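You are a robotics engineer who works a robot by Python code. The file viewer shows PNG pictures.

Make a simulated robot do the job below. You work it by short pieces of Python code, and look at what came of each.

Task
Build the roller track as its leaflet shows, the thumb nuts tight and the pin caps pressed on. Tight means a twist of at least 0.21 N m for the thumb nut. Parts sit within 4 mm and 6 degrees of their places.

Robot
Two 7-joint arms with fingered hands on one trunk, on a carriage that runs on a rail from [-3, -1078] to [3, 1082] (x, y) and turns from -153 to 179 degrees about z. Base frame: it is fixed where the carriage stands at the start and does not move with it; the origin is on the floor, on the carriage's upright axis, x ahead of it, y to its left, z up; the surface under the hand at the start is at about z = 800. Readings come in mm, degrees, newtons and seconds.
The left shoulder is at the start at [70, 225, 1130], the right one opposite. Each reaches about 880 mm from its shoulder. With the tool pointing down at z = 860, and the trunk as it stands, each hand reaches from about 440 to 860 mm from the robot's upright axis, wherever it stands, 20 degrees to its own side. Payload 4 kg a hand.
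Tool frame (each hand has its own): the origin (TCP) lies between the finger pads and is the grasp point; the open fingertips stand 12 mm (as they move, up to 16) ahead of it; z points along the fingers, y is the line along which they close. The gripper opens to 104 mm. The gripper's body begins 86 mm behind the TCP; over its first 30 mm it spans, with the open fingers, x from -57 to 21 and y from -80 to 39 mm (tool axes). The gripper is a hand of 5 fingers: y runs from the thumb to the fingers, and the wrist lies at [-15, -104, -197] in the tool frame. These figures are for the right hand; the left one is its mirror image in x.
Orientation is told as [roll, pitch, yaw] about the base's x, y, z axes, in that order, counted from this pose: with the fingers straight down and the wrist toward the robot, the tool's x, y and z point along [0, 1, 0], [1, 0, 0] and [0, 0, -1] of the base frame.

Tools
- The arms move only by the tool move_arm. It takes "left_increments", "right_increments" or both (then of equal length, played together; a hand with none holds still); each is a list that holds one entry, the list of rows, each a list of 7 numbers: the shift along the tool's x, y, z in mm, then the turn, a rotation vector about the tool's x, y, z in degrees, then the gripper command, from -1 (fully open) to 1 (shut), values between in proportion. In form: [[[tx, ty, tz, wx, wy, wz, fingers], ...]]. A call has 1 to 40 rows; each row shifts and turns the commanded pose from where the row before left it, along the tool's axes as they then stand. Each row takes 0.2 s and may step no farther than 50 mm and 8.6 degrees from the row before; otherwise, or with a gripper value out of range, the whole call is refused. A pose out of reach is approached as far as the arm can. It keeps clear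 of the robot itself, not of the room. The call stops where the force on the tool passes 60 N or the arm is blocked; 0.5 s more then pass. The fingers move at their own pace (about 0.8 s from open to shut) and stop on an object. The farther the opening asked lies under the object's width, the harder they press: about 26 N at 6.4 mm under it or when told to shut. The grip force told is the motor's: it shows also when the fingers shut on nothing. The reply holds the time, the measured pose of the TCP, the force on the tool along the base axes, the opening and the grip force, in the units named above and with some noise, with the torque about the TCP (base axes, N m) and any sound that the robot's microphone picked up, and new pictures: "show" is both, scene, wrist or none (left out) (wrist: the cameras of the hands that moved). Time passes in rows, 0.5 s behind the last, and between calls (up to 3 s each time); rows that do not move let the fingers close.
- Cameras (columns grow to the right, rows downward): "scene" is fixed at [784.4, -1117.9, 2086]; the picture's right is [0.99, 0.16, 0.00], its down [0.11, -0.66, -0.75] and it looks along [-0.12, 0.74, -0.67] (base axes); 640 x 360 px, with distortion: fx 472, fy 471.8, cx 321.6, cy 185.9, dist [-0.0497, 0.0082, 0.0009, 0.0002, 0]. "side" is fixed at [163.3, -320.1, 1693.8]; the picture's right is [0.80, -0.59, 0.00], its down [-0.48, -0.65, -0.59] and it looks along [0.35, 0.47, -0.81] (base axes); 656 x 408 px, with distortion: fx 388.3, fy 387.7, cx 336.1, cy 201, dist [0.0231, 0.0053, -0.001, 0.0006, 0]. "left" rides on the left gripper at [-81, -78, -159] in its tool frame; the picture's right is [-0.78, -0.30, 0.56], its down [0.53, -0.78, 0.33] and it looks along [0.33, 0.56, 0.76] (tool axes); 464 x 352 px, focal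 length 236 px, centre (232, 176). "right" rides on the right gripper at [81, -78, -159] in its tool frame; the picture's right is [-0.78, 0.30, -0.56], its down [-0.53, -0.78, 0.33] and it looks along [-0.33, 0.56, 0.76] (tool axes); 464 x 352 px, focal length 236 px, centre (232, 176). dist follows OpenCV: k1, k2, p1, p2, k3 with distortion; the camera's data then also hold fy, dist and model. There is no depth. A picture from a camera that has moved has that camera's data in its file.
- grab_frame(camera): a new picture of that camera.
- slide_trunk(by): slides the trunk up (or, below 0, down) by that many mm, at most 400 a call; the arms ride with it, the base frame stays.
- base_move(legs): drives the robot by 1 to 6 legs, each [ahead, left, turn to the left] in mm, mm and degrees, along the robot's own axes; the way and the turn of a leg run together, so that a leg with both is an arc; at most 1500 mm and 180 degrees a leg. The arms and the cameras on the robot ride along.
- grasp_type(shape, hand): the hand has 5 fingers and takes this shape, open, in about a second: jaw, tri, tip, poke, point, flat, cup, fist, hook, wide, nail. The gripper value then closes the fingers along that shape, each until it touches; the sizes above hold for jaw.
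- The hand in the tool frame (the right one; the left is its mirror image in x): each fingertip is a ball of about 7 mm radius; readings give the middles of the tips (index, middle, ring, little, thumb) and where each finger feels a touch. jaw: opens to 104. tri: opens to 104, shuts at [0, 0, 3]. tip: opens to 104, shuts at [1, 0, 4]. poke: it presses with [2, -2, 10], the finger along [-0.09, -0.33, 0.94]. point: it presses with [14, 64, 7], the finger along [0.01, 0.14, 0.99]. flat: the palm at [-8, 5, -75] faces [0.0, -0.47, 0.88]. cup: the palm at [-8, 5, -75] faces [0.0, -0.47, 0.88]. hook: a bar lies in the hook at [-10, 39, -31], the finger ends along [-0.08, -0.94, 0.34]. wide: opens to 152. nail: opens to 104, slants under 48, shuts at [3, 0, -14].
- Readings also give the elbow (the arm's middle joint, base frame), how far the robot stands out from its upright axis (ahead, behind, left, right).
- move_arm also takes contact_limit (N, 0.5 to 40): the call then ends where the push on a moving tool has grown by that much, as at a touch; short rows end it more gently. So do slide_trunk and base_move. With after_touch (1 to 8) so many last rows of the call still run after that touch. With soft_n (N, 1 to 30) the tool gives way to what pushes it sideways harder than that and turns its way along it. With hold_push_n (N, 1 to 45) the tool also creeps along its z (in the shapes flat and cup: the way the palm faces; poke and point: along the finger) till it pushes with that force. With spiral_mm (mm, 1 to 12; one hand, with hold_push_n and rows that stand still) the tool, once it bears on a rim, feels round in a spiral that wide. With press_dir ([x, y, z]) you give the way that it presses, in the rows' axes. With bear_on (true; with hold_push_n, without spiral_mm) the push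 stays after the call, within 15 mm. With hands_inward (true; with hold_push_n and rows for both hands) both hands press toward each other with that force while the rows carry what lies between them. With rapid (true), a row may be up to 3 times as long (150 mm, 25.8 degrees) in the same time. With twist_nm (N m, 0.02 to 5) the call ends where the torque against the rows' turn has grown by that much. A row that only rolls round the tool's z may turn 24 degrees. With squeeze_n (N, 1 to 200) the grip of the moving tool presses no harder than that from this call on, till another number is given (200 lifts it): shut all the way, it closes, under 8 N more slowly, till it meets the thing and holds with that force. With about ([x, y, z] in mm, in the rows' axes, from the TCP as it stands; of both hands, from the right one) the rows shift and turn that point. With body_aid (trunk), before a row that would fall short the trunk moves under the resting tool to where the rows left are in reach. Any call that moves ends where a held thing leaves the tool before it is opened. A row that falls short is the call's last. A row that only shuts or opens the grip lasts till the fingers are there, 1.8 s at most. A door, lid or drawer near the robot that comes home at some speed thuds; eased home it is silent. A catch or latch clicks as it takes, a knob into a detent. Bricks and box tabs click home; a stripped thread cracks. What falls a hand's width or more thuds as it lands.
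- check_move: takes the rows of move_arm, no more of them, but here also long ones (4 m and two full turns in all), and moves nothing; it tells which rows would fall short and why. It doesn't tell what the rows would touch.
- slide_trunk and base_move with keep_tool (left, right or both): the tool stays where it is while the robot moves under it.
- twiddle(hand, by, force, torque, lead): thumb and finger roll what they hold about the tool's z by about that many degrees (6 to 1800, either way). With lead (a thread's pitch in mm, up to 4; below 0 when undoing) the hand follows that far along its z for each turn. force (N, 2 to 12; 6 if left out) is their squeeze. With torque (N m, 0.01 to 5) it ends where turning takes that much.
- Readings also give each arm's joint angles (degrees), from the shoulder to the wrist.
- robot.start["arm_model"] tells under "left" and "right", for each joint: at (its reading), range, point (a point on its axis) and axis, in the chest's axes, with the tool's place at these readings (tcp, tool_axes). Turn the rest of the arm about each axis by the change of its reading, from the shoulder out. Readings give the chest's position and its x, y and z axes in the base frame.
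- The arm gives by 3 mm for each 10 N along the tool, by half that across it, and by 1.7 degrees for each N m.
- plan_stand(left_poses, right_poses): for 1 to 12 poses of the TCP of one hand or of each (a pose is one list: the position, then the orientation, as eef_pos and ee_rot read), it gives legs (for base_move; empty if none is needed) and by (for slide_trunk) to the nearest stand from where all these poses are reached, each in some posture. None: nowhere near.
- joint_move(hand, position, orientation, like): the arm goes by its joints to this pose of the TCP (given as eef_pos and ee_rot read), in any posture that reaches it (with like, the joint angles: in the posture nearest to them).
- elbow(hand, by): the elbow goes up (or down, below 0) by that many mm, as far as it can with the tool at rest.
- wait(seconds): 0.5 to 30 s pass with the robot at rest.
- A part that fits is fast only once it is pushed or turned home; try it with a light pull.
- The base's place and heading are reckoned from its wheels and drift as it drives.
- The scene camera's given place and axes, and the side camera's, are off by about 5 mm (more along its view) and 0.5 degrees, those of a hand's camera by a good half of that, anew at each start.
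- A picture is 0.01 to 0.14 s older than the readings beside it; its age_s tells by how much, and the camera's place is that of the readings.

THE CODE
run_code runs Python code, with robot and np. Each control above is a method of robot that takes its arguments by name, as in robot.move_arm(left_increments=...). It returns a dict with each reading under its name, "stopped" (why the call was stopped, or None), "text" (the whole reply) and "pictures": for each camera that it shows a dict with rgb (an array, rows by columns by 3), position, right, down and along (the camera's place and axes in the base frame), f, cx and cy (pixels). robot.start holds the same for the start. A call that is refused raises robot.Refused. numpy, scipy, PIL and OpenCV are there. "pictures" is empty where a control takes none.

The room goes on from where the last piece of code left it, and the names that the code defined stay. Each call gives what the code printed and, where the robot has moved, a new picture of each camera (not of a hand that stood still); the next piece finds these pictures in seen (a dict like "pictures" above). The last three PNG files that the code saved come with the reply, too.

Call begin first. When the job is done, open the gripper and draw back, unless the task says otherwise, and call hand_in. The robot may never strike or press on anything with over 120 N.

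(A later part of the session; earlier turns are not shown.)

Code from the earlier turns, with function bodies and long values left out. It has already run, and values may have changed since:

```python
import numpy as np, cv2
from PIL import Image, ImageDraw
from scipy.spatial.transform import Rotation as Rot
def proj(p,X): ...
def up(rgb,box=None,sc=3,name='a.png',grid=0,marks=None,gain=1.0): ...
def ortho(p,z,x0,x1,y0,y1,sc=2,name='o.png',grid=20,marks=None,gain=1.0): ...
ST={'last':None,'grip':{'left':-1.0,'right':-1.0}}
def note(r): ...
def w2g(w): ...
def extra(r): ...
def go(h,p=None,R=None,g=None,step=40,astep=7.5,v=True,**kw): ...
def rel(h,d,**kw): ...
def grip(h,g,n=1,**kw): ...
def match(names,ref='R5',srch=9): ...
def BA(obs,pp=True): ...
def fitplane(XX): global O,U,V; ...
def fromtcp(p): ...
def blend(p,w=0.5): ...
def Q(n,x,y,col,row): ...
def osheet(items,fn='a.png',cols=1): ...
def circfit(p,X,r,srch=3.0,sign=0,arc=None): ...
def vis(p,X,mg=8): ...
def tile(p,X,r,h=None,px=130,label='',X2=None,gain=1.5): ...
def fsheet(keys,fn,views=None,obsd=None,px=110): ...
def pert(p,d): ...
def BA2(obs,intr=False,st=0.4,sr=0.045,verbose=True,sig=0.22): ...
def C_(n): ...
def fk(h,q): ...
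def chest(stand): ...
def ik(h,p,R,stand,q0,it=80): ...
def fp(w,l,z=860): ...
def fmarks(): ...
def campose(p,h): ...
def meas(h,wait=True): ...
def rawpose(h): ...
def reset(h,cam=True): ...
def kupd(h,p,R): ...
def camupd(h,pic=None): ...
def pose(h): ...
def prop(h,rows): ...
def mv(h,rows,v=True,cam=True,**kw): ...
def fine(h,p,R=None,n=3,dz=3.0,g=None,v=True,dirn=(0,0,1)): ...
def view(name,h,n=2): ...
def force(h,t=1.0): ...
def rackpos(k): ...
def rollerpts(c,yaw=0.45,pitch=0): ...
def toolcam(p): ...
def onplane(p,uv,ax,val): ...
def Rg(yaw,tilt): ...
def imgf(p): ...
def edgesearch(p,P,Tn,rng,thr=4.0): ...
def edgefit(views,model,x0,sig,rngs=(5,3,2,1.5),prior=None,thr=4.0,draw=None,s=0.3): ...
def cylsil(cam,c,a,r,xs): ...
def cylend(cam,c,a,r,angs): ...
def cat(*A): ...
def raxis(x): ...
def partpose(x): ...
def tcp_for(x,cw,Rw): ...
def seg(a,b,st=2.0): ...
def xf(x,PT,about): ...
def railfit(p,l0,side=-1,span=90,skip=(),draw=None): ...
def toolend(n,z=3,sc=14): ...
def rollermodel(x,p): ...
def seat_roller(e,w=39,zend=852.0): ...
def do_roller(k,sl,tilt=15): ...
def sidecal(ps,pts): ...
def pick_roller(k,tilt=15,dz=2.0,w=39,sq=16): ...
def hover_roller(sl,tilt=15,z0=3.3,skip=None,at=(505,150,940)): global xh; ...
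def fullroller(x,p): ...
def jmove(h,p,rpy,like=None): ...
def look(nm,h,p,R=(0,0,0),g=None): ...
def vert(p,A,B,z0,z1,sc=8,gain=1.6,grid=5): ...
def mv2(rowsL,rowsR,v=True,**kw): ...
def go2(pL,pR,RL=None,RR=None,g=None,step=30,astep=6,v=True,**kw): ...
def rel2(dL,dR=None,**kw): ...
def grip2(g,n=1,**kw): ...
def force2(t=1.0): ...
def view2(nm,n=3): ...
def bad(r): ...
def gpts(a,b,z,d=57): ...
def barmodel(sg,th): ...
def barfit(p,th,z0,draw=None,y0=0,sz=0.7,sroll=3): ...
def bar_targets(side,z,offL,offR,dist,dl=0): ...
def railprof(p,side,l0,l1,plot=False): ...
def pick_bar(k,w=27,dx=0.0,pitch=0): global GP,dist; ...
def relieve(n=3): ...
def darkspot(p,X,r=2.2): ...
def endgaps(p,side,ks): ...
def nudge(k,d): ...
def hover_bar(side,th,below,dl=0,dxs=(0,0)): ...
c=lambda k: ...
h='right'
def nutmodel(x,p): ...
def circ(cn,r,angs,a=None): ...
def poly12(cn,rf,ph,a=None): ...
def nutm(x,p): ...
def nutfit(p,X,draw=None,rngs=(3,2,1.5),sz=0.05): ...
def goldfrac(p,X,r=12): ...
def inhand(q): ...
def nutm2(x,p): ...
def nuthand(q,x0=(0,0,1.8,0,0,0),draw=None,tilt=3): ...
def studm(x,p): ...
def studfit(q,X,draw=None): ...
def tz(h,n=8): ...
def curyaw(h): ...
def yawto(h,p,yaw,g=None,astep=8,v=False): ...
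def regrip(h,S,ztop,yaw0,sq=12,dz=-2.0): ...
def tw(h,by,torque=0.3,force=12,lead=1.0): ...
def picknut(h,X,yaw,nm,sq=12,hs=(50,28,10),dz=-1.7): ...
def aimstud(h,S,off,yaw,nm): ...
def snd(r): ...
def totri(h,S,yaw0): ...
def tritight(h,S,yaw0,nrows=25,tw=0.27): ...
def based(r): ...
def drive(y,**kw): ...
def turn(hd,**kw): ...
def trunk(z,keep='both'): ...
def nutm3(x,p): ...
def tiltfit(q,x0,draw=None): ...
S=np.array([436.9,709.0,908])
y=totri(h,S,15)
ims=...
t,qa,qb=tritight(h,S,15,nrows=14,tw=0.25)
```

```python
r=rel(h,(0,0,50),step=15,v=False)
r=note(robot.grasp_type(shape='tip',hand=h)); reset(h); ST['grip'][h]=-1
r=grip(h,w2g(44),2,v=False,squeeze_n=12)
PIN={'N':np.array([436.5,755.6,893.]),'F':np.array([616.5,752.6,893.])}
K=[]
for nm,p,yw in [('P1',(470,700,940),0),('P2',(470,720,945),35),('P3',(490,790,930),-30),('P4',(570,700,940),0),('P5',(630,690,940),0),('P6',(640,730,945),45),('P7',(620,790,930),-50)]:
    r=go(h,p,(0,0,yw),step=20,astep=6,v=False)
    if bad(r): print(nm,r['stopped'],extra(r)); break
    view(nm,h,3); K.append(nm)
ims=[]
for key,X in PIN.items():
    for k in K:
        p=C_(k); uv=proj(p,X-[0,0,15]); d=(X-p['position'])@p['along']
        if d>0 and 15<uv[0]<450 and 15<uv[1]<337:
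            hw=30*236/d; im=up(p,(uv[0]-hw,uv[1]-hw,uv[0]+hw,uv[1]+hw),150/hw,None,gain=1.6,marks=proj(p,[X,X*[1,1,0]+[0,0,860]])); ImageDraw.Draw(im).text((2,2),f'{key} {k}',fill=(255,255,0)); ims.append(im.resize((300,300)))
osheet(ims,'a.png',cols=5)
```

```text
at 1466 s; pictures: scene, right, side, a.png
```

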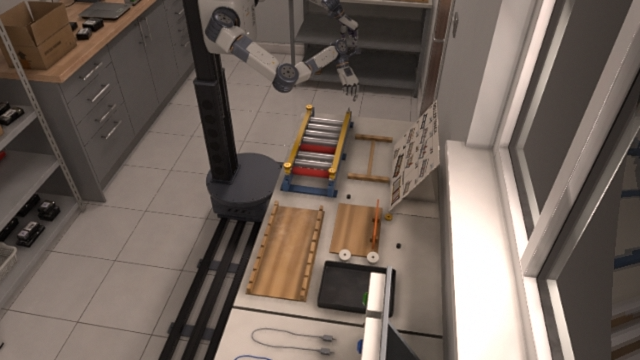

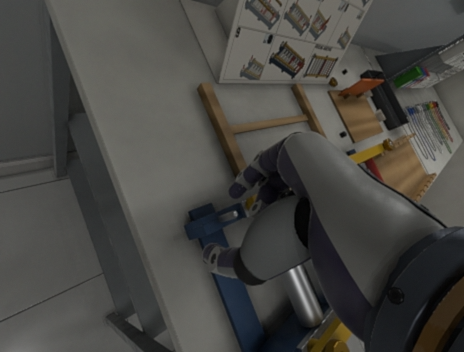

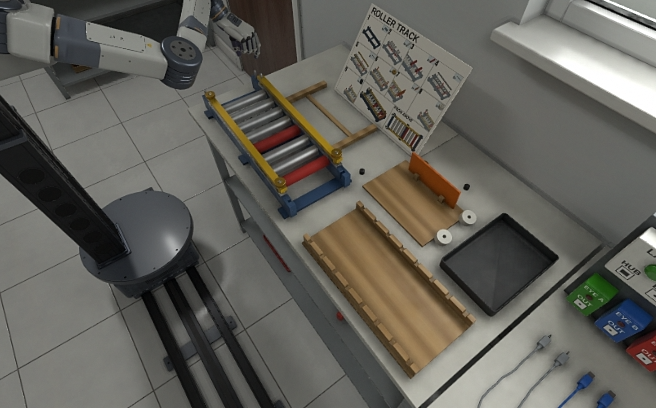

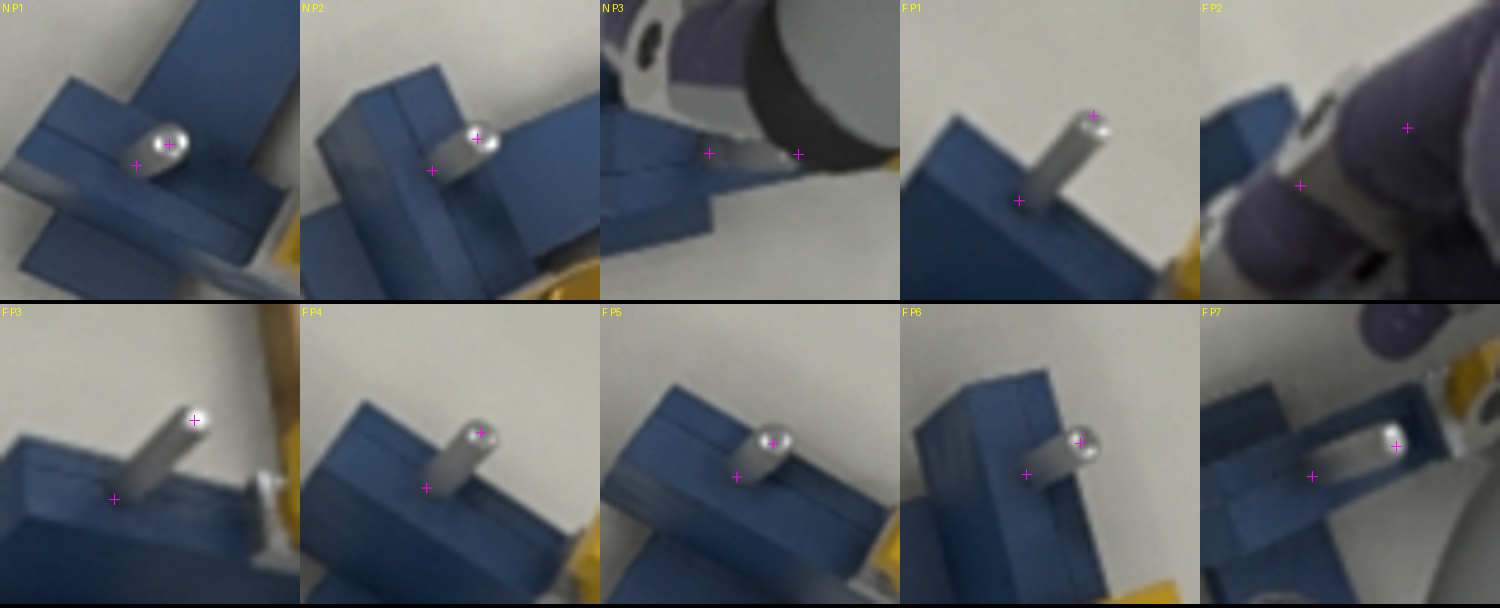

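```python
src='''
def pinm(x,p):
    a=np.array([0,0,1.]); c=np.array([x[0],x[1],0])
    return cat(cylsil(p['position'],c,a,x[3],np.arange(866,888,1.5)),cylend(p['position'],c+a*x[2],a,x[3]-0.6,np.arange(120,241,15)))
'''
exec(src); open('lib6.py','a').write(src)
print(edgefit([C_(k) for k in['P1','P2','J10','J951','J15','J16','J17']],pinm,[*PIN['N'],4],[2,2,2,.3],rngs=(2.5,1.5,1.2),thr=2.5,draw='b.png'))
print(edgefit([C_(k) for k in['P1','P3','P4','P5','P6','P7']],pinm,[*PIN['F'],4],[2,2,2,.3],rngs=(2.5,1.5,1.2),thr=2.5))
r=rel(h,(0,0,50),step=20,v=False)
r=go(h,(540,600,1030),(0,0,0),step=25,astep=6,v=False)
r=trunk(1180)
r=drive(-100); print(r['right_elbow'],r['left_elbow'])
```

```text
(array([438. , 755.4, 890.4,   3.9]), {'n': 273, 'inl': 207, 'med': 0.35, 'sd': [0.11, 0.08, 0.45, 0.06]})
(array([617.5, 752.1, 891.4,   4. ]), {'n': 232, 'inl': 191, 'med': 0.33, 'sd': [0.13, 0.1, 0.36, 0.08]})
base [2.1, 899.4, -1.1] chest z 1182.7 None | L [ 563.8 1175.1 1018.7] [-0.  -0.1 -0.4] | R [ 540.4  600.5 1030.6] [-0.2 -0.2 -0. ] []
base [-2.0, -100.5, -1.0] chest z 1182.0 None | L [ 562.3  176.1 1017.4] [ 0.  -0.1 -0.5] | R [ 536.8 -399.8 1029.9] [-0.3 -0.2 -0.3] []
[213.3, -627.6, 1132.6] [241.3, 414.1, 1130.5]
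at 1476 s; pictures: scene, right, left, side, b.png
```

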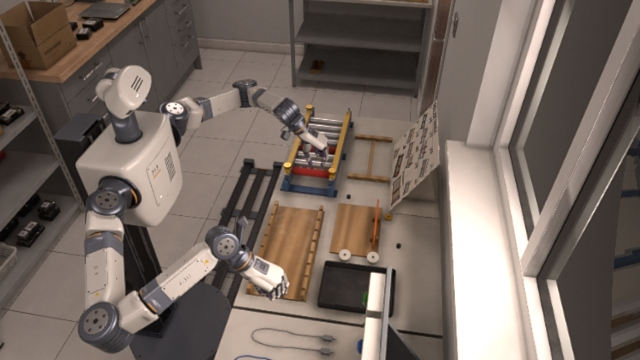

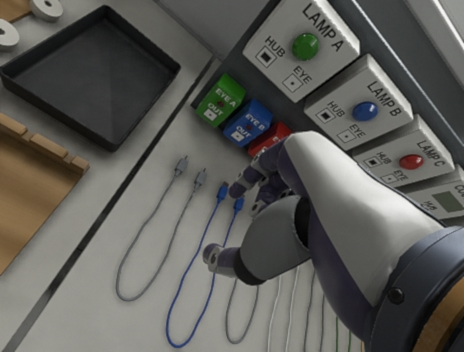

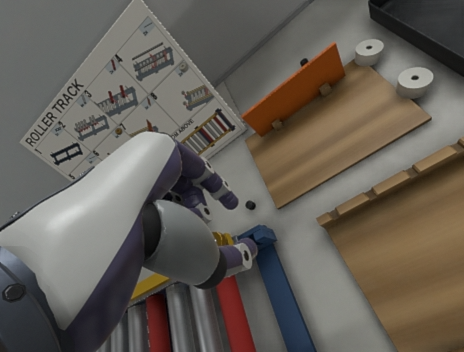

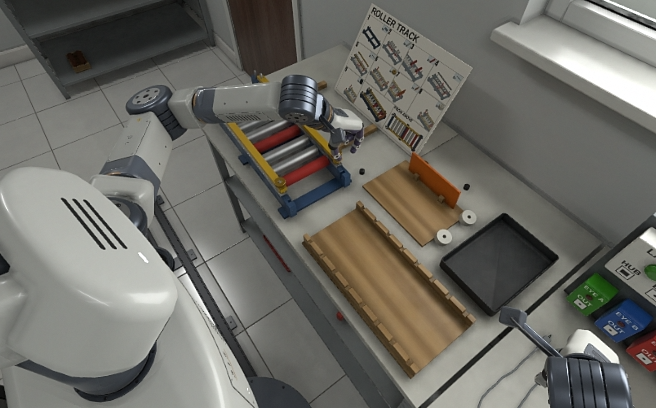

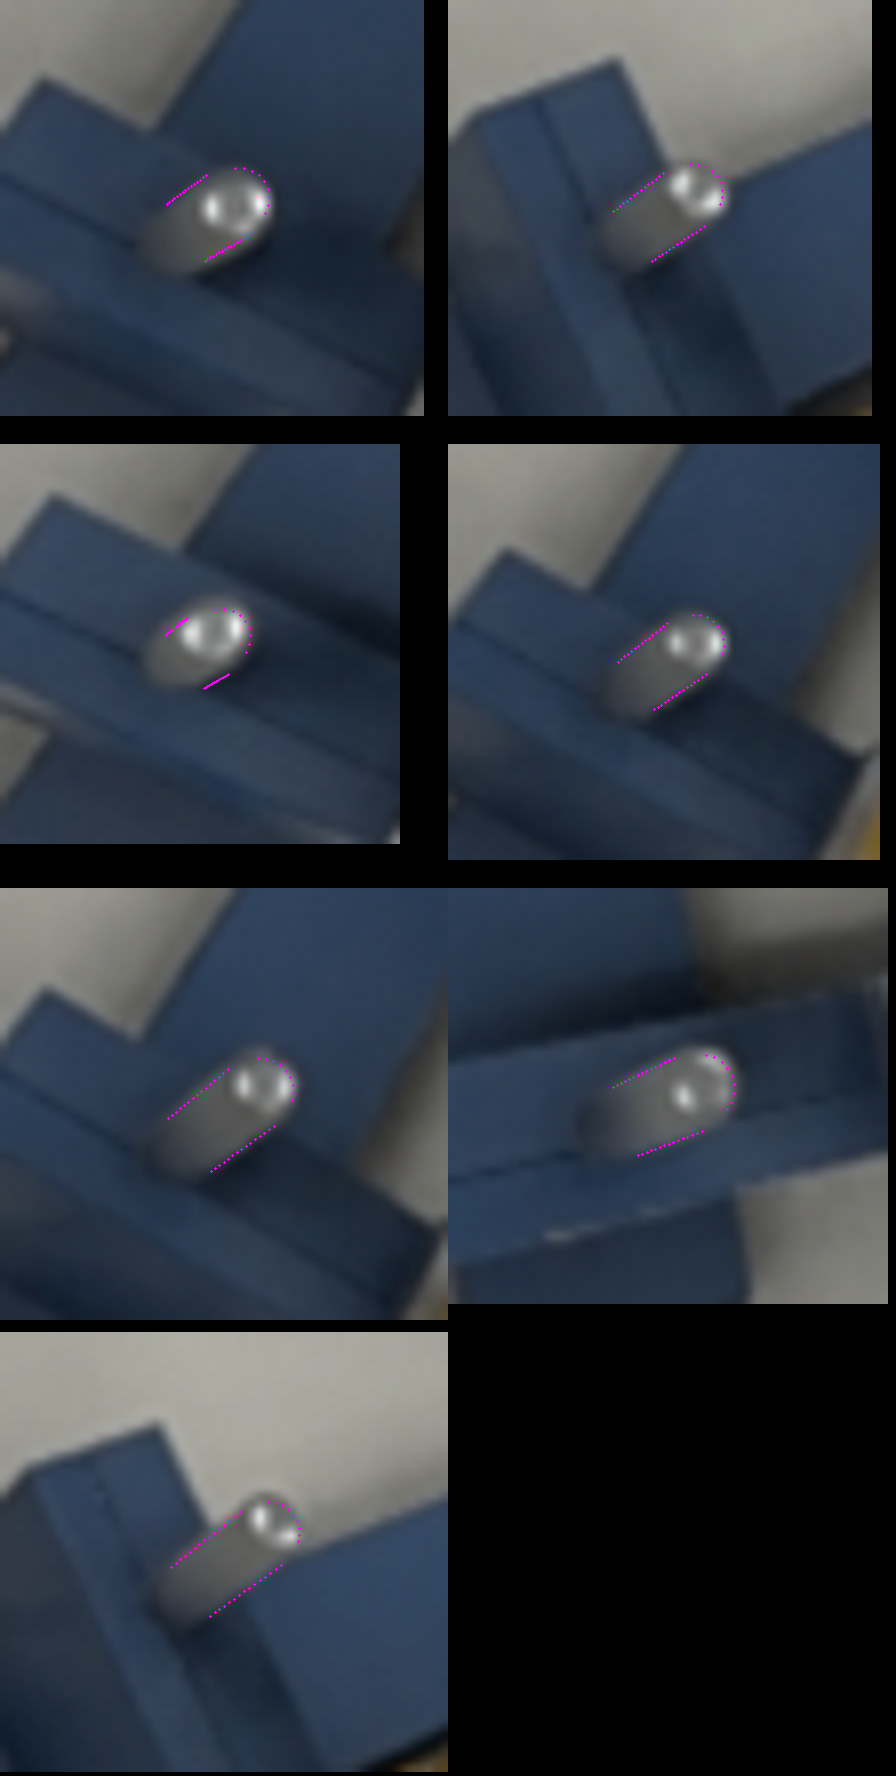

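```python
h='left'
r=note(robot.grasp_type(shape='tri',hand=h)); reset(h); ST['grip'][h]=-1
r=grip(h,w2g(30),2,v=False); print(r['left_fingertips'])
K=[]
for nm,p,yw in [('K1',(600,322,960),0),('K2',(650,322,955),0),('K3',(500,325,960),0),('K4',(510,200,960),-70),('K5',(600,180,950),-60),('K6',(720,150,960),0),('K7',(794,75,930),0)]:
    if nm=='K6': r=go(h,(660,170,970),(0,0,-20),step=25,v=False); r=trunk(1130)
    r=go(h,p,(0,0,yw),step=20,astep=6,v=False)
    if bad(r): print(nm,r['stopped'],extra(r)); break
    view(nm,h,3); K.append(nm)
ims=[]
for k in['K1','K2','K5','H20','H23','H27']:
    im=ortho(C_(k),860,585,630,215,262,7,None,5,gain=2.2); ImageDraw.Draw(im).text((40,20),k,fill=(255,255,0)); ims.append(im)
for k in['K3','K4','I3','I951','I4','E3']:
    im=ortho(C_(k),860,405,450,218,265,7,None,5,gain=2.2); ImageDraw.Draw(im).text((40,20),k,fill=(255,255,0)); ims.append(im)
osheet(ims,'a.png',cols=6)
osheet([up(C_(k),None,2,None,gain=1.3) for k in['K1','K4','K6','K7']],'b.png',cols=2)
```

```text
[[-7.8, 20.4, 4.1], [8.7, 21.9, 3.9], [25.2, -6.7, -55.1], [35.9, -8.3, -61.5], [0.2, -23.7, 2.9]]
base [-2.0, -100.9, -1.0] chest z 1132.8 None | L [659.8 169.9 971.8] [ -0.1  -0.4 -20.2] | R [ 536.4 -400.9 1029.5] [-0.3 -0.2 -0.3] []
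at 1499 s; pictures: scene, left, side, a.png, b.png
```

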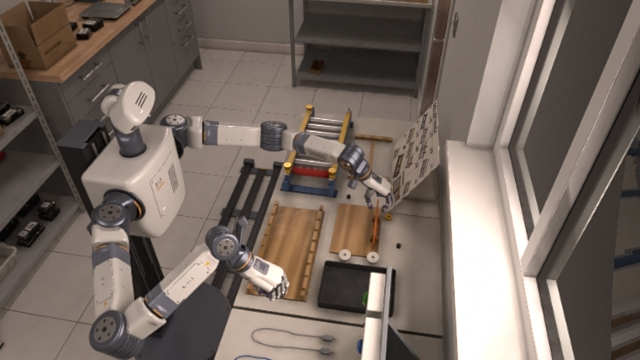

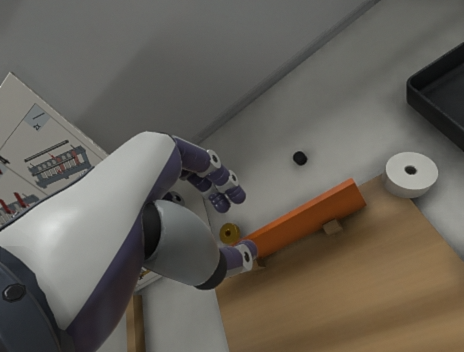

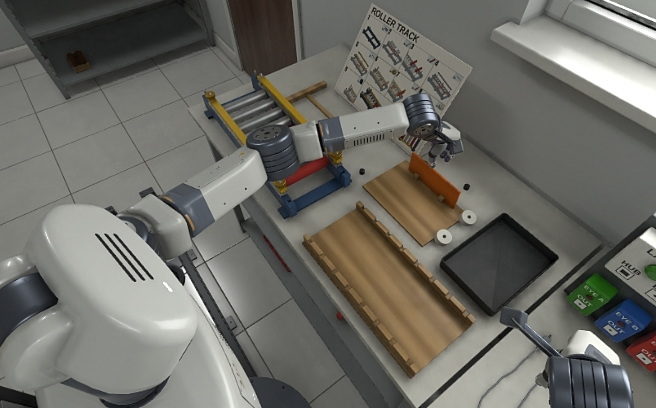

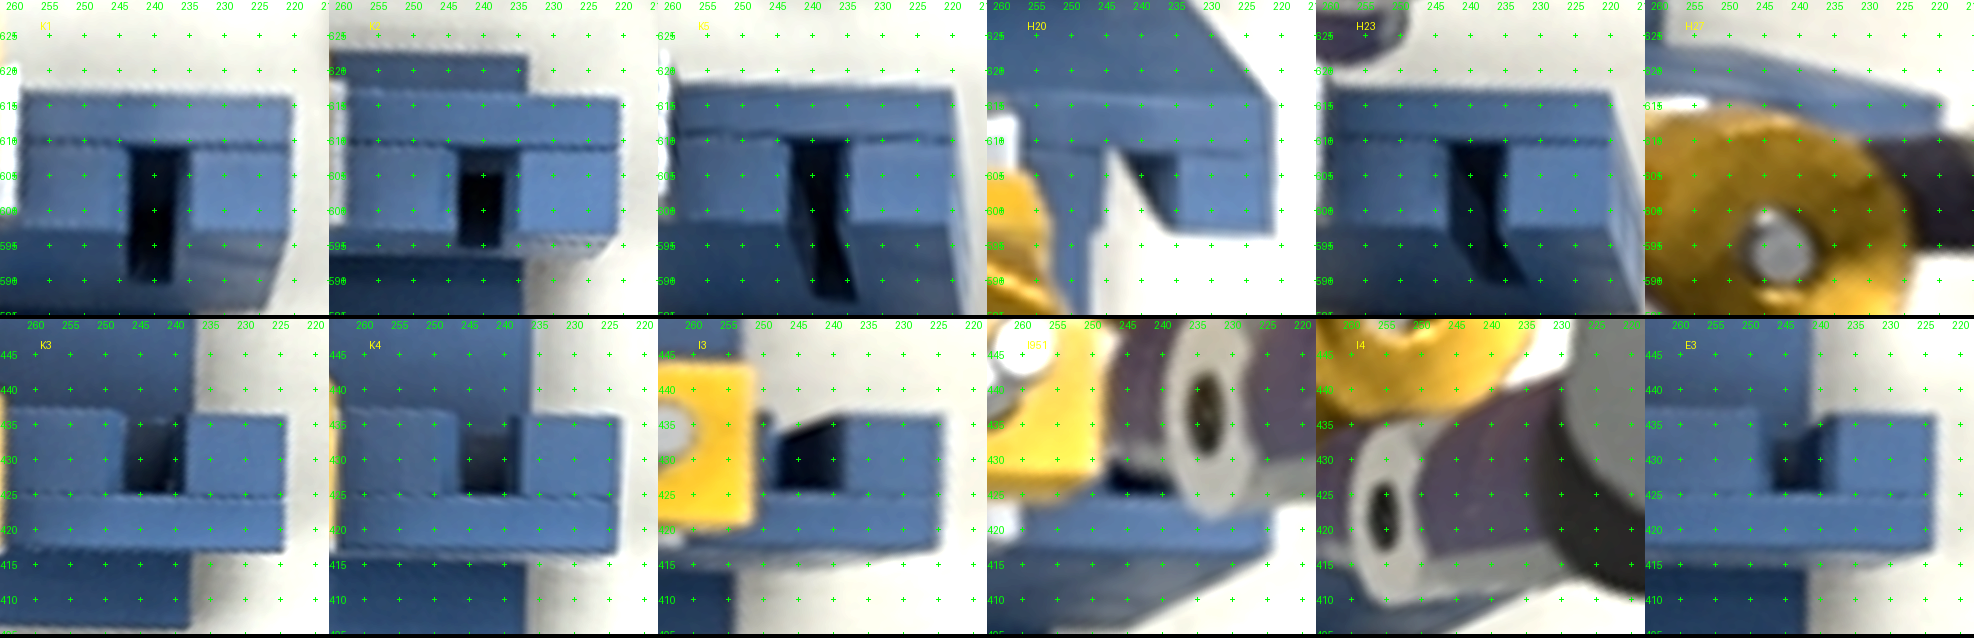

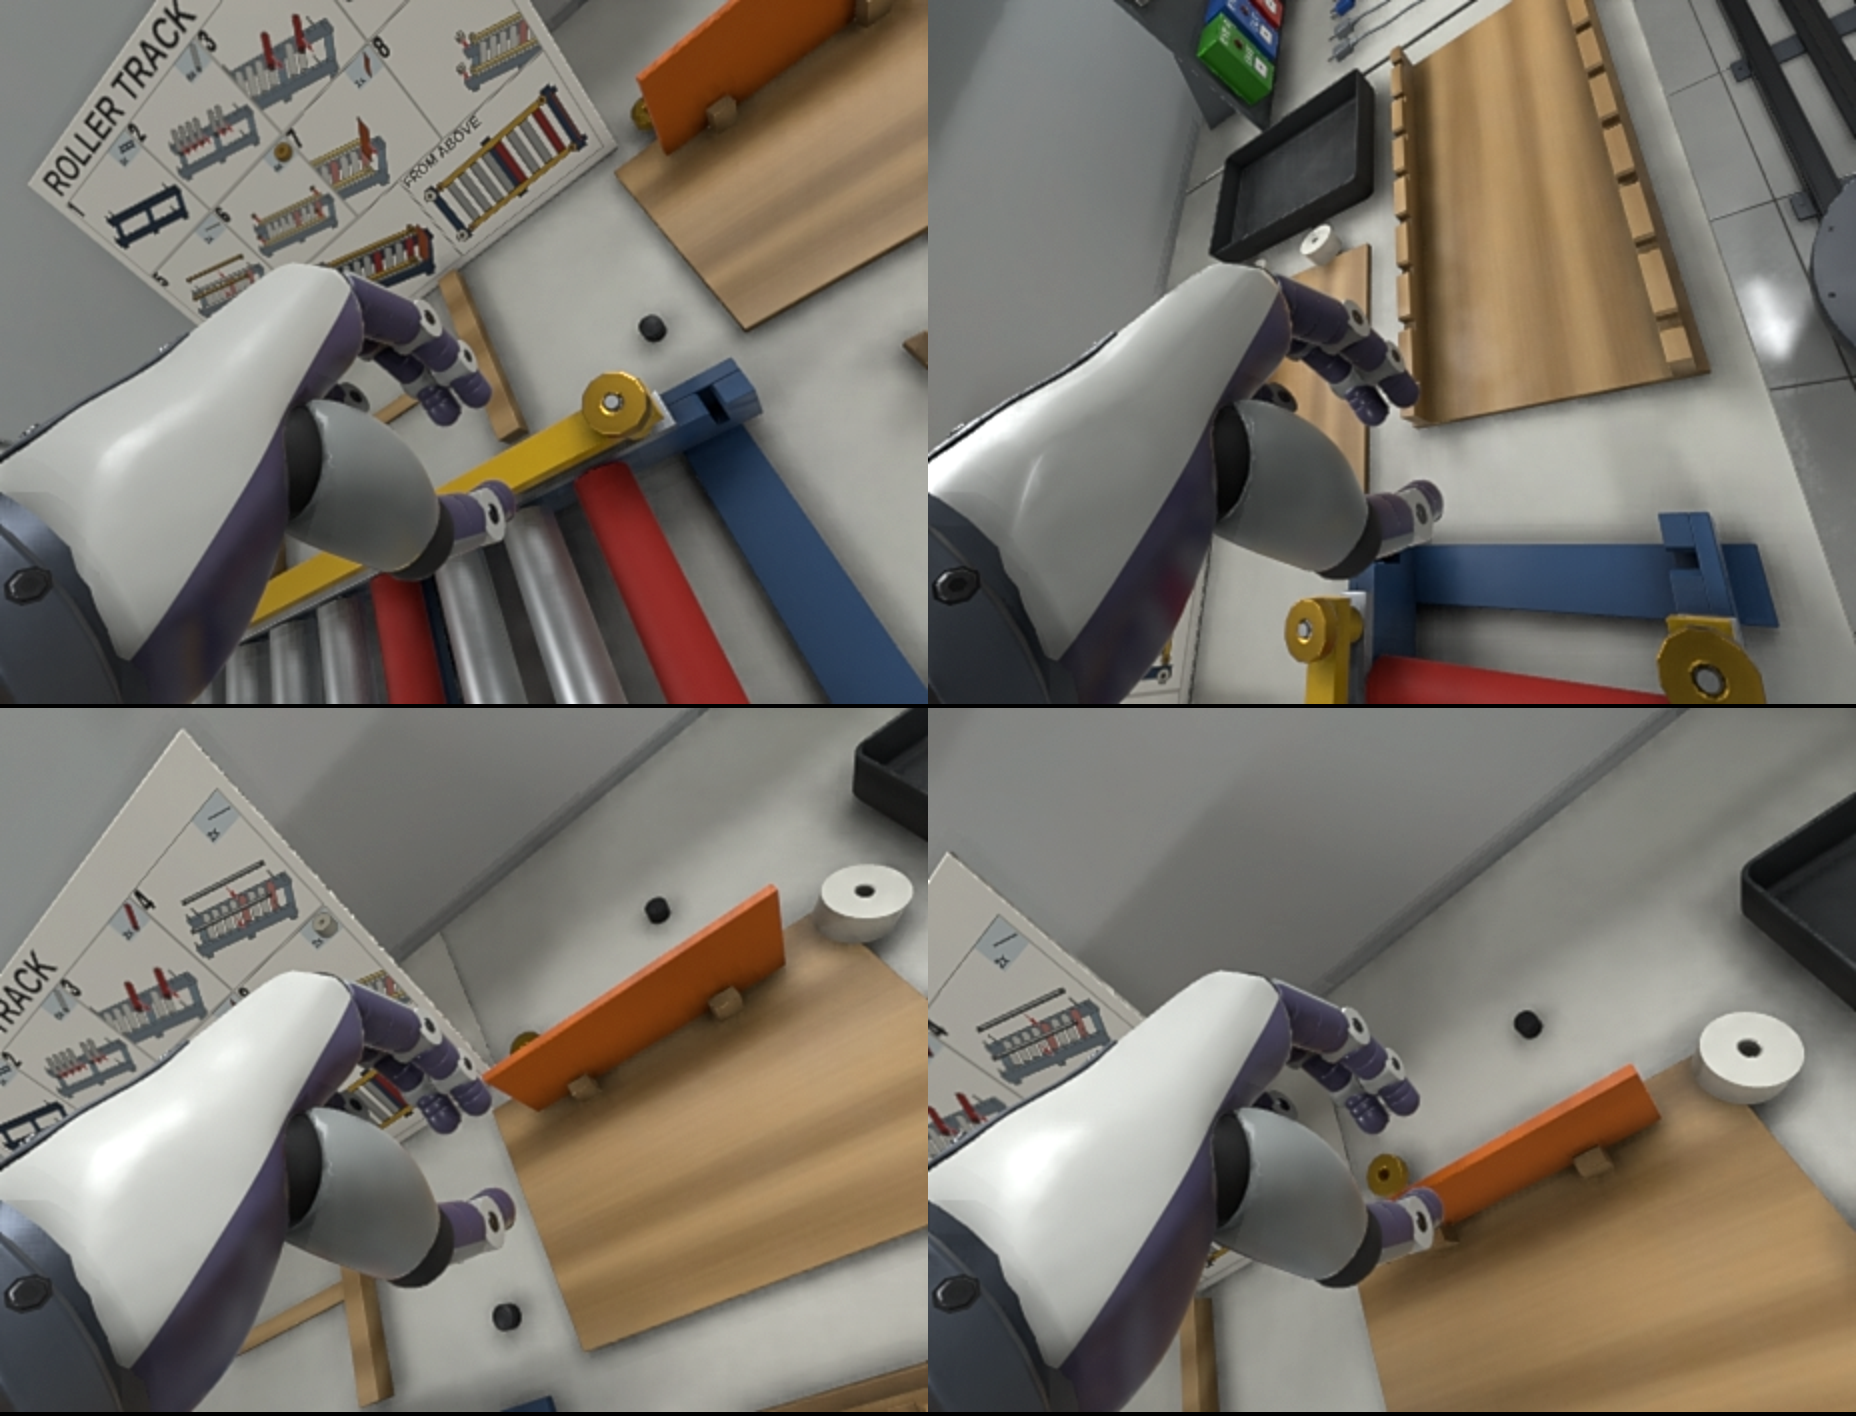

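```python
src='''
PL=[180.,70.,5.]
def plateR(x): return Rot.from_euler('ZYX',[x[3],x[4],x[5]],degrees=True).as_matrix()
def boxedges(c,R,L,H,T,cam,ds=4.0):
    """c = middle of top face; local x thickness, y length, z up"""
    cl=R.T@(cam-c); half=np.array([T/2,L/2,H/2]); cc=np.array([0,0,-H/2]); cl=cl-cc; P=[];Tn=[]
    for ax in range(3):
        a,b=[k for k in range(3) if k!=ax]
        for sa in(-1,1):
            for sb in(-1,1):
                va=sa*cl[a]>half[a]; vb=sb*cl[b]>half[b]
                if not(va or vb): continue
                P0=np.zeros(3);P0[a]=sa*half[a];P0[b]=sb*half[b]; e=np.eye(3)[ax]
                n={0:2,1:40,2:14}[ax]
                for t in (np.arange(n)+.5)/n*2-1:
                    P.append(P0+e*t*half[ax]*(0.96 if ax else 0.6)+cc);Tn.append(e)
    return c+np.array(P)@R.T,np.array(Tn)@R.T
def orangemask(p,dil=3):
    c=p['rgb'].astype(float); m=((c[...,0]>1.6*c[...,1])&(c[...,1]>1.15*c[...,2])&(c[...,0]>30)).astype(np.uint8)
    m=cv2.morphologyEx(m,cv2.MORPH_OPEN,np.ones((2,2),np.uint8))
    return cv2.dilate(m,np.ones((2*dil+1,2*dil+1),np.uint8))
def platefit(vs,x0,sig,draw=None,rngs=(4,2.5,1.5,1.2)):
    x0=np.array(x0,float); vs=[dict(p) for p in vs]
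    for p in vs:
        if 'mask' not in p: p['mask']=orangemask(p)
        p['cl0']=plateR(x0).T@(p['position']-x0[:3])
    def m(x,p):
        R=plateR(x); D=x[6:9] if len(x)>6 else PL
        return boxedges(x[:3],R,D[0],D[1],D[2],x[:3]+R@p['cl0']) if len(x)<=6 else boxedges(x[:3],R,D[0],D[1],D[2],x[:3]+R@(p['cl0']*[10,1,1]))
    return edgefit(vs,m,x0,sig,rngs=rngs,draw=draw,thr=4)
'''
exec(src); open('lib6.py','a').write(src)
np.set_printoptions(precision=2)
x,i=platefit([C_(k) for k in['K6','K7','K1','K2']],[794,75,883,0,0,0,180,71,5],[3,3,3,2,3,1,3,3,1.5],draw='a.png');print(x,i)
x2,i=platefit([C_(k) for k in['I1','I50','Ia','R10','R11','J1','H27']],[794,75,883,0,0,0,180,71,5],[3,3,3,2,3,1,3,3,1.5],draw='b.png');print(x2,i)
np.set_printoptions(precision=1)
```

```text
[794.73  75.67 885.25  -0.67  -0.4   -1.   180.3   75.3    5.01] {'n': 397, 'inl': 358, 'med': 0.21, 'sd': [0.22, 0.19, 0.35, 0.13, 0.33, 0.2, 0.24, 0.83, 0.14]}
[794.7   74.84 884.38  -0.18   0.23  -0.06 179.89  72.82   5.72] {'n': 980, 'inl': 700, 'med': 0.38, 'sd': [0.05, 0.11, 0.11, 0.04, 0.08, 0.1, 0.18, 0.65, 0.08]}
at 1499 s; pictures: a.png
```

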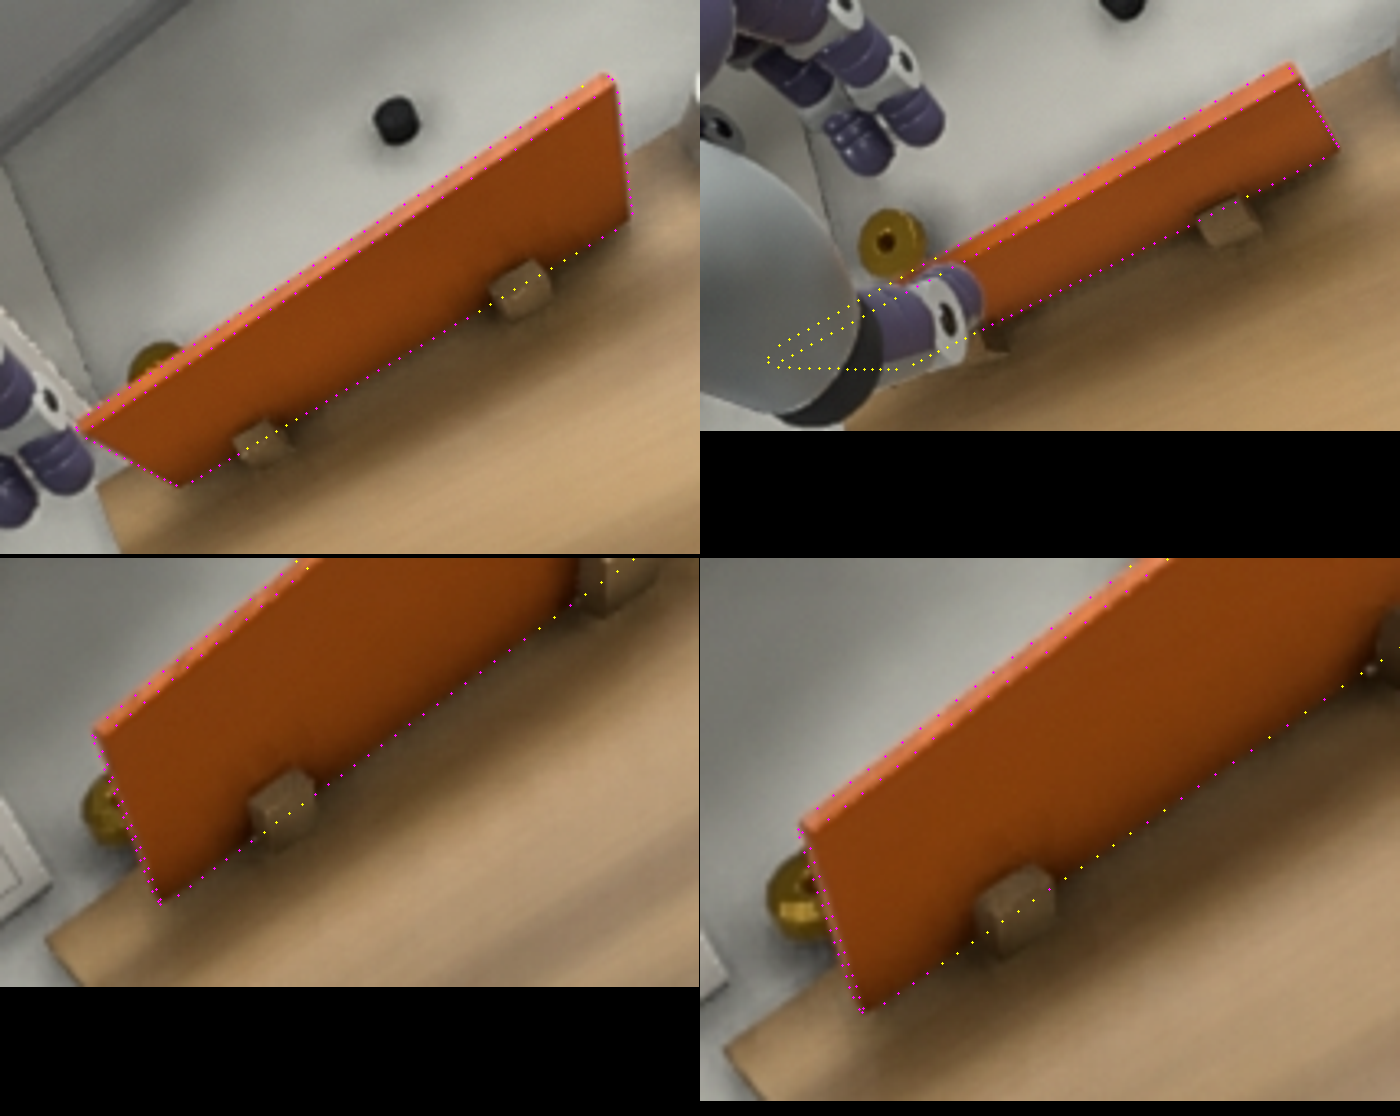

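```python
PL[:]=[180.,74.,5.2]
XP=np.array([794.7,75.3,884.5,-0.4,0,0])
r=go(h,(795,75.3,900),(0,0,-0.4),step=10,contact_limit=3,v=False); q=view('K8',h,3); x,i=platefit([q],XP,[2,2,.2,1,.3,.1]); print(x,i)
if not bad(r) and abs(x[0]-794.7)<2 and i['inl']>30:
    r=go(h,(0.5*(x[0]+794.7),75.3,871.5),(0,0,-0.4),step=4,contact_limit=3); q=view('K9',h,3); x,i=platefit([q],XP,[2,2,.2,1,.3,.1],draw='b.png'); print(x,i)
    if not bad(r) and abs(x[0]-794.7)<2 and i['inl']>30:
        r=grip(h,w2g(18),1,v=False); r=grip(h,w2g(11),1); print(r['left_fingertips'])
        r=grip(h,1,2,squeeze_n=20); print(r['left_fingertips'],tz(h,3))
q=view('K10',h,3); print(platefit([q],XP,[2,2,.2,1,2,.1]))
up(q,(150,110,390,300),4,'a.png',gain=1.4)
```

```text
[794.3  74.5 884.5  -0.2   0.    0. ] {'n': 88, 'inl': 88, 'med': 0.14, 'sd': [0.15, 0.14, 0.2, 0.15, 0.21, 0.1]}
t=1502.9 left pos=[794.2, 76.4, 871.3] rot=[0.1, 0.1, -0.3] F=[0.1, -1.2, -0.1] T=[-0.02, -0.03, -0.01] w=30.1 gf=0.0 stop=None est [794.4  76.1 871.5] 
[795.3  74.2 884.5  -0.1   0.    0. ] {'n': 78, 'inl': 77, 'med': 0.15, 'sd': [0.18, 0.13, 0.2, 0.18, 0.23, 0.09]}
t=1505.6 left pos=[794.1, 76.2, 871.3] rot=[0.1, 0.0, -0.3] F=[-0.4, 0.5, -0.2] T=[0.04, -0.01, -0.03] w=10.4 gf=0.1 stop=None est [794.4  76.1 871.5] left_mean force: [0.08, -0.1, -0.07] | right_mean force: [0.08, -0.28, 0.1]
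[[-8.2, 12.8, 4.2], [8.8, 11.1, 3.7], [25.2, -6.7, -55.1], [36.4, -7.9, -60.8], [0.0, -13.5, 2.8]]
t=1506.7 left pos=[794.2, 76.6, 871.3] rot=[0.1, 0.0, -0.3] F=[0.4, 0.9, 0.0] T=[0.04, -0.02, 0.03] w=0.0 gf=20.3 stop=None est [794.4  76.1 871.5] left_mean force: [0.1, 0.09, 0.49] | left_touch: [[-9.5, 3.1, 4.0], [4.4, 3.0, 4.1], -, -, [-1.6, -3.3, 2.9]] | right_mean force: [-0.1, -0.04, 0.05]
[[-9.5, 6.7, 3.3], [4.6, 6.9, 4.3], [25.2, -6.4, -57.8], [36.1, -8.6, -64.7], [-0.2, -8.5, 2.4]] ([0.027, -0.047, -0.033], [0.5, 0.0, 0.1])
(array([793.7,  73.2, 884.4,  -0.1,  -1. ,  -0. ]), {'n': 95, 'inl': 93, 'med': 0.13, 'sd': [0.13, 0.13, 0.19, 0.1, 0.24, 0.09]})
at 1509 s; pictures: scene, left, side, b.png, a.png
```

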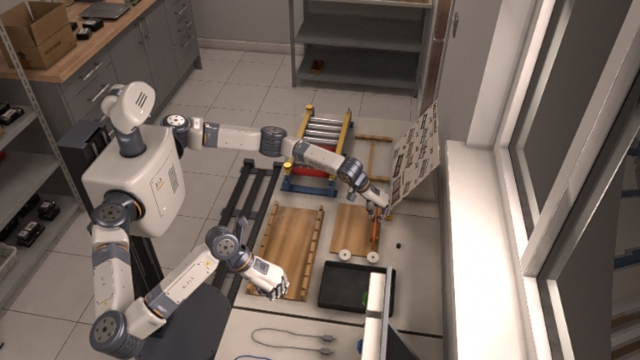

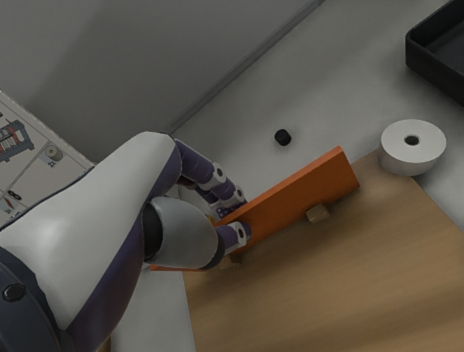

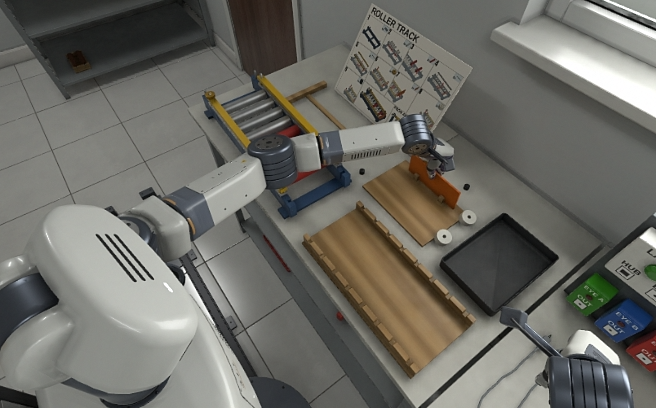

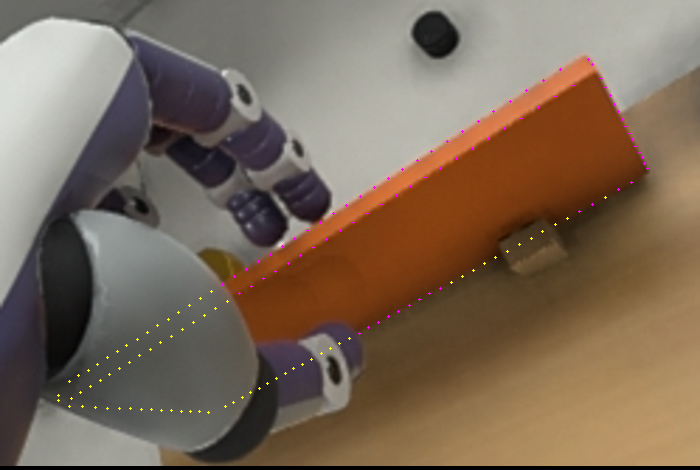

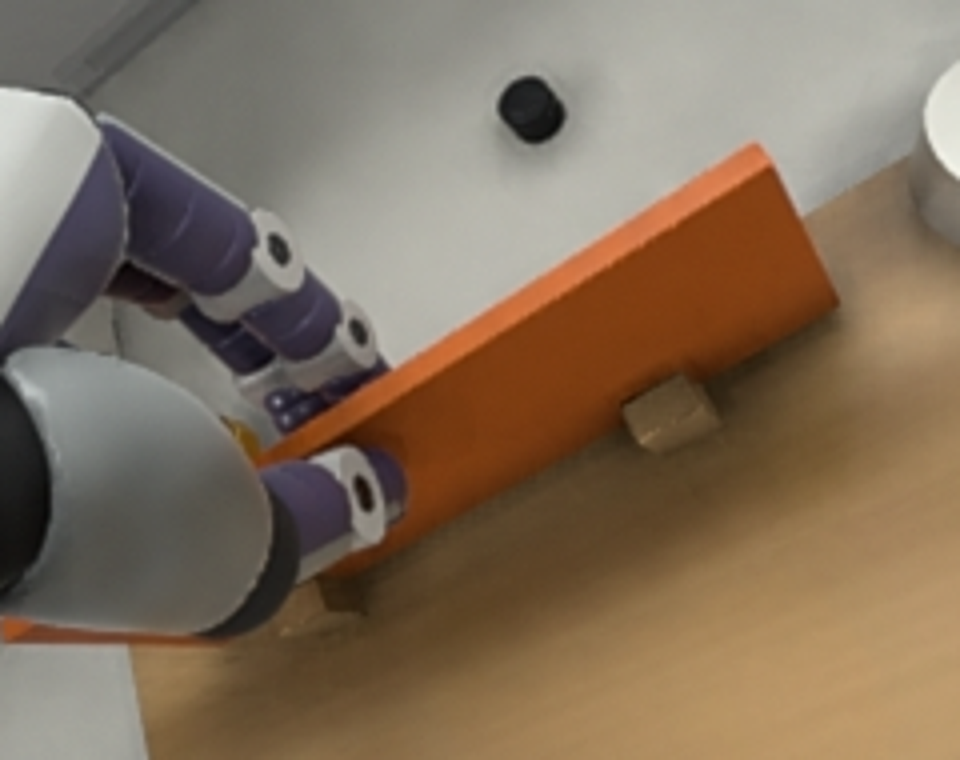

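```python
r=rel(h,(0,0,6),step=2,contact_limit=8); print(force(h))
r=rel(h,(0,0,24),step=4,contact_limit=8); print(force(h))
def platehand(q,x0=None,draw=None,sig=(2,2,1,2,3,2)):
    x0=np.array([-0.7,-2.9,13,0.2,-1,0]) if x0 is None else x0
    return platefit([inhand(q)],x0,sig,draw=draw)
print(platehand(C_('K10')))
for k in range(3):
    q=view('K11',h,3); print(ST['last']['time_s'],platehand(q,draw='b.png'),q['tips'][[0,1,4]].tolist(),ST['last']['left_grasp_force'])
    if k<2: note(robot.wait(seconds=8))
```

```text
t=1509.9 left pos=[794.6, 74.9, 876.4] rot=[0.0, 0.1, -0.4] F=[-0.2, 0.1, 0.1] T=[-0.01, -0.01, -0.04] w=0.0 gf=20.1 stop=None est [794.4  76.  877.2] left_touch: [[-8.0, 3.2, 4.0], [11.0, 3.2, 4.2], -, -, [0.3, -3.5, 2.9]]
[ 0.4 -0.1 -0.9]
t=1512.5 left pos=[794.4, 75.6, 902.3] rot=[0.0, 0.1, -0.3] F=[-0.1, 0.0, -0.4] T=[0.0, -0.03, -0.03] w=0.0 gf=20.3 stop=None est [794.3  75.8 901.5] left_touch: [[-9.1, 2.9, 3.9], [10.7, 2.3, 4.2], -, -, [0.5, -2.7, 2.5]]
[-0.  -0.1 -1.3]
(array([-0.5, -3. , 12.4,  0.4, -1. , -0. ]), {'n': 96, 'inl': 94, 'med': 0.13, 'sd': [0.24, 0.21, 0.48, 0.15, 0.25, 0.25]})
1514.0 (array([-0.9, -1.9, 12.4,  3. , -0.6,  0.7]), {'n': 123, 'inl': 119, 'med': 0.08, 'sd': [0.24, 0.22, 0.41, 0.13, 0.13, 0.26]}) [[-9.2, 7.1, 4.0], [9.9, 6.0, 3.5], [0.3, -7.9, 3.3]] 19.8
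1522.5 (array([ 0.6, -3.9, 12.9, -0.4, -1.2, -2.4]), {'n': 56, 'inl': 30, 'med': 0.56, 'sd': [0.53, 1.68, 0.91, 0.34, 0.28, 0.83]}) [[-7.1, 8.2, 4.3], [9.6, 4.5, 2.5], [0.2, -8.0, 3.1]] 20.0
1531.0 (array([ 1.2, -3.9, 13. , -0.3,  0.1, -2.1]), {'n': 59, 'inl': 35, 'med': 0.54, 'sd': [0.51, 1.63, 0.89, 0.36, 0.29, 0.77]}) [[-7.1, 8.2, 4.3], [10.3, 6.2, 3.2], [0.2, -8.3, 3.1]] 20.0
at 1531 s; pictures: scene, left, side, b.png
```

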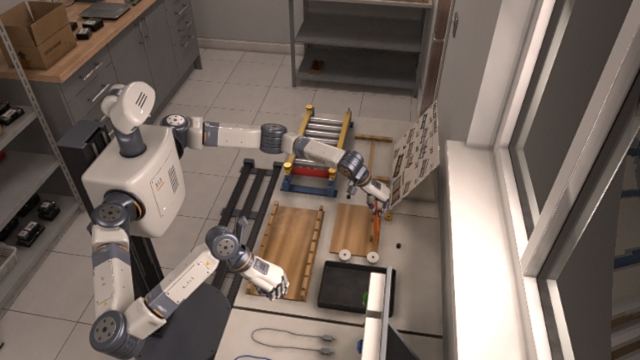

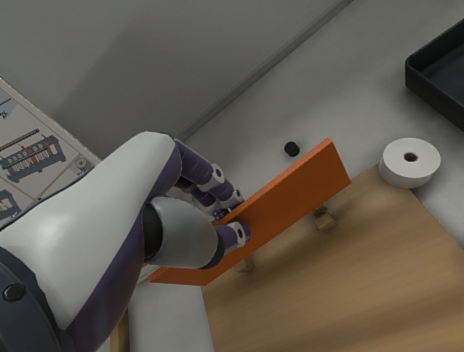

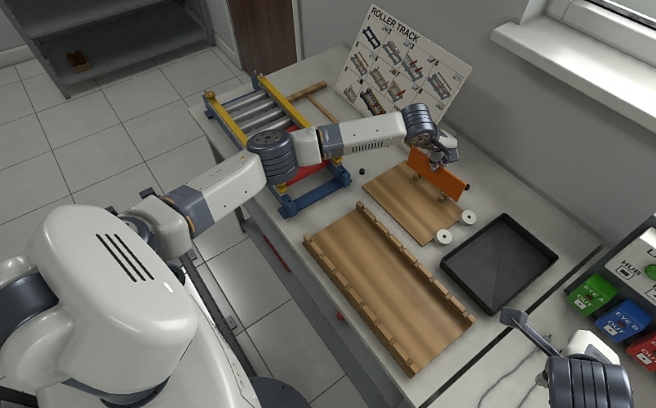

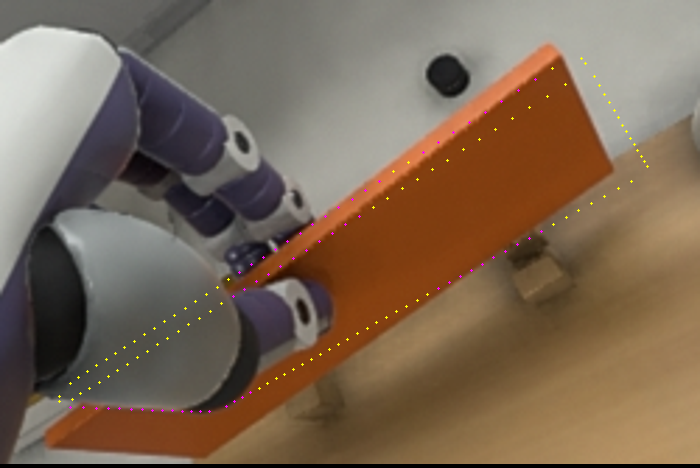

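```python
def platehand(q,x0=None,draw=None,sig=(2,2,1,2,3,2),yaws=(-6,-3,0,3,6)):
    x0=np.array([-0.7,-2.0,12.4,6,-1,0]) if x0 is None else np.array(x0,float); best=None
    for dy in yaws:
        x,i=platefit([inhand(q)],x0+[0,0,0,dy,0,0],sig,rngs=(4,2.5,1.5))
        sc=i['inl']
        if best is None or sc>best[0]: best=(sc,x)
    return platefit([inhand(q)],best[1],sig,draw=draw,rngs=(1.5,1.2))
print(platehand(C_('K11')))
for k in range(2):
    note(robot.wait(seconds=8)); q=view('K12',h,3); xp,i=platehand(q,draw='b.png'); print(ST['last']['time_s'],xp,i['inl'],i['med'],q['tips'][[0,1,4]].tolist(),ST['last']['left_grasp_force'],ST['last'].get('left_touch'))
```

```text
(array([ 0.7, -2.2, 11.7,  7.6,  2.4,  2.5]), {'n': 125, 'inl': 122, 'med': 0.09, 'sd': [0.24, 0.24, 0.38, 0.15, 0.13, 0.27]})
1539.6 [ 0.4 -1.7 11.7  1.7  2.8  1.1] 117 0.07 [[-8.2, 7.5, 4.3], [9.0, 7.3, 3.9], [0.8, -7.3, 3.2]] 19.5 [[-7.9, 3.8, 3.5], [8.4, 2.9, 2.9], None, None, [1.3, -2.9, 2.8]]
1548.1 [ 0.2 -1.8 11.7  2.5  2.6  1.1] 117 0.08 [[-8.2, 7.5, 4.3], [8.6, 6.2, 2.2], [0.8, -7.3, 3.2]] 19.7 [[-7.6, 3.1, 3.7], [8.3, 3.0, 3.2], None, None, [1.3, -3.1, 3.1]]
at 1548 s; pictures: scene, side, b.png
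```

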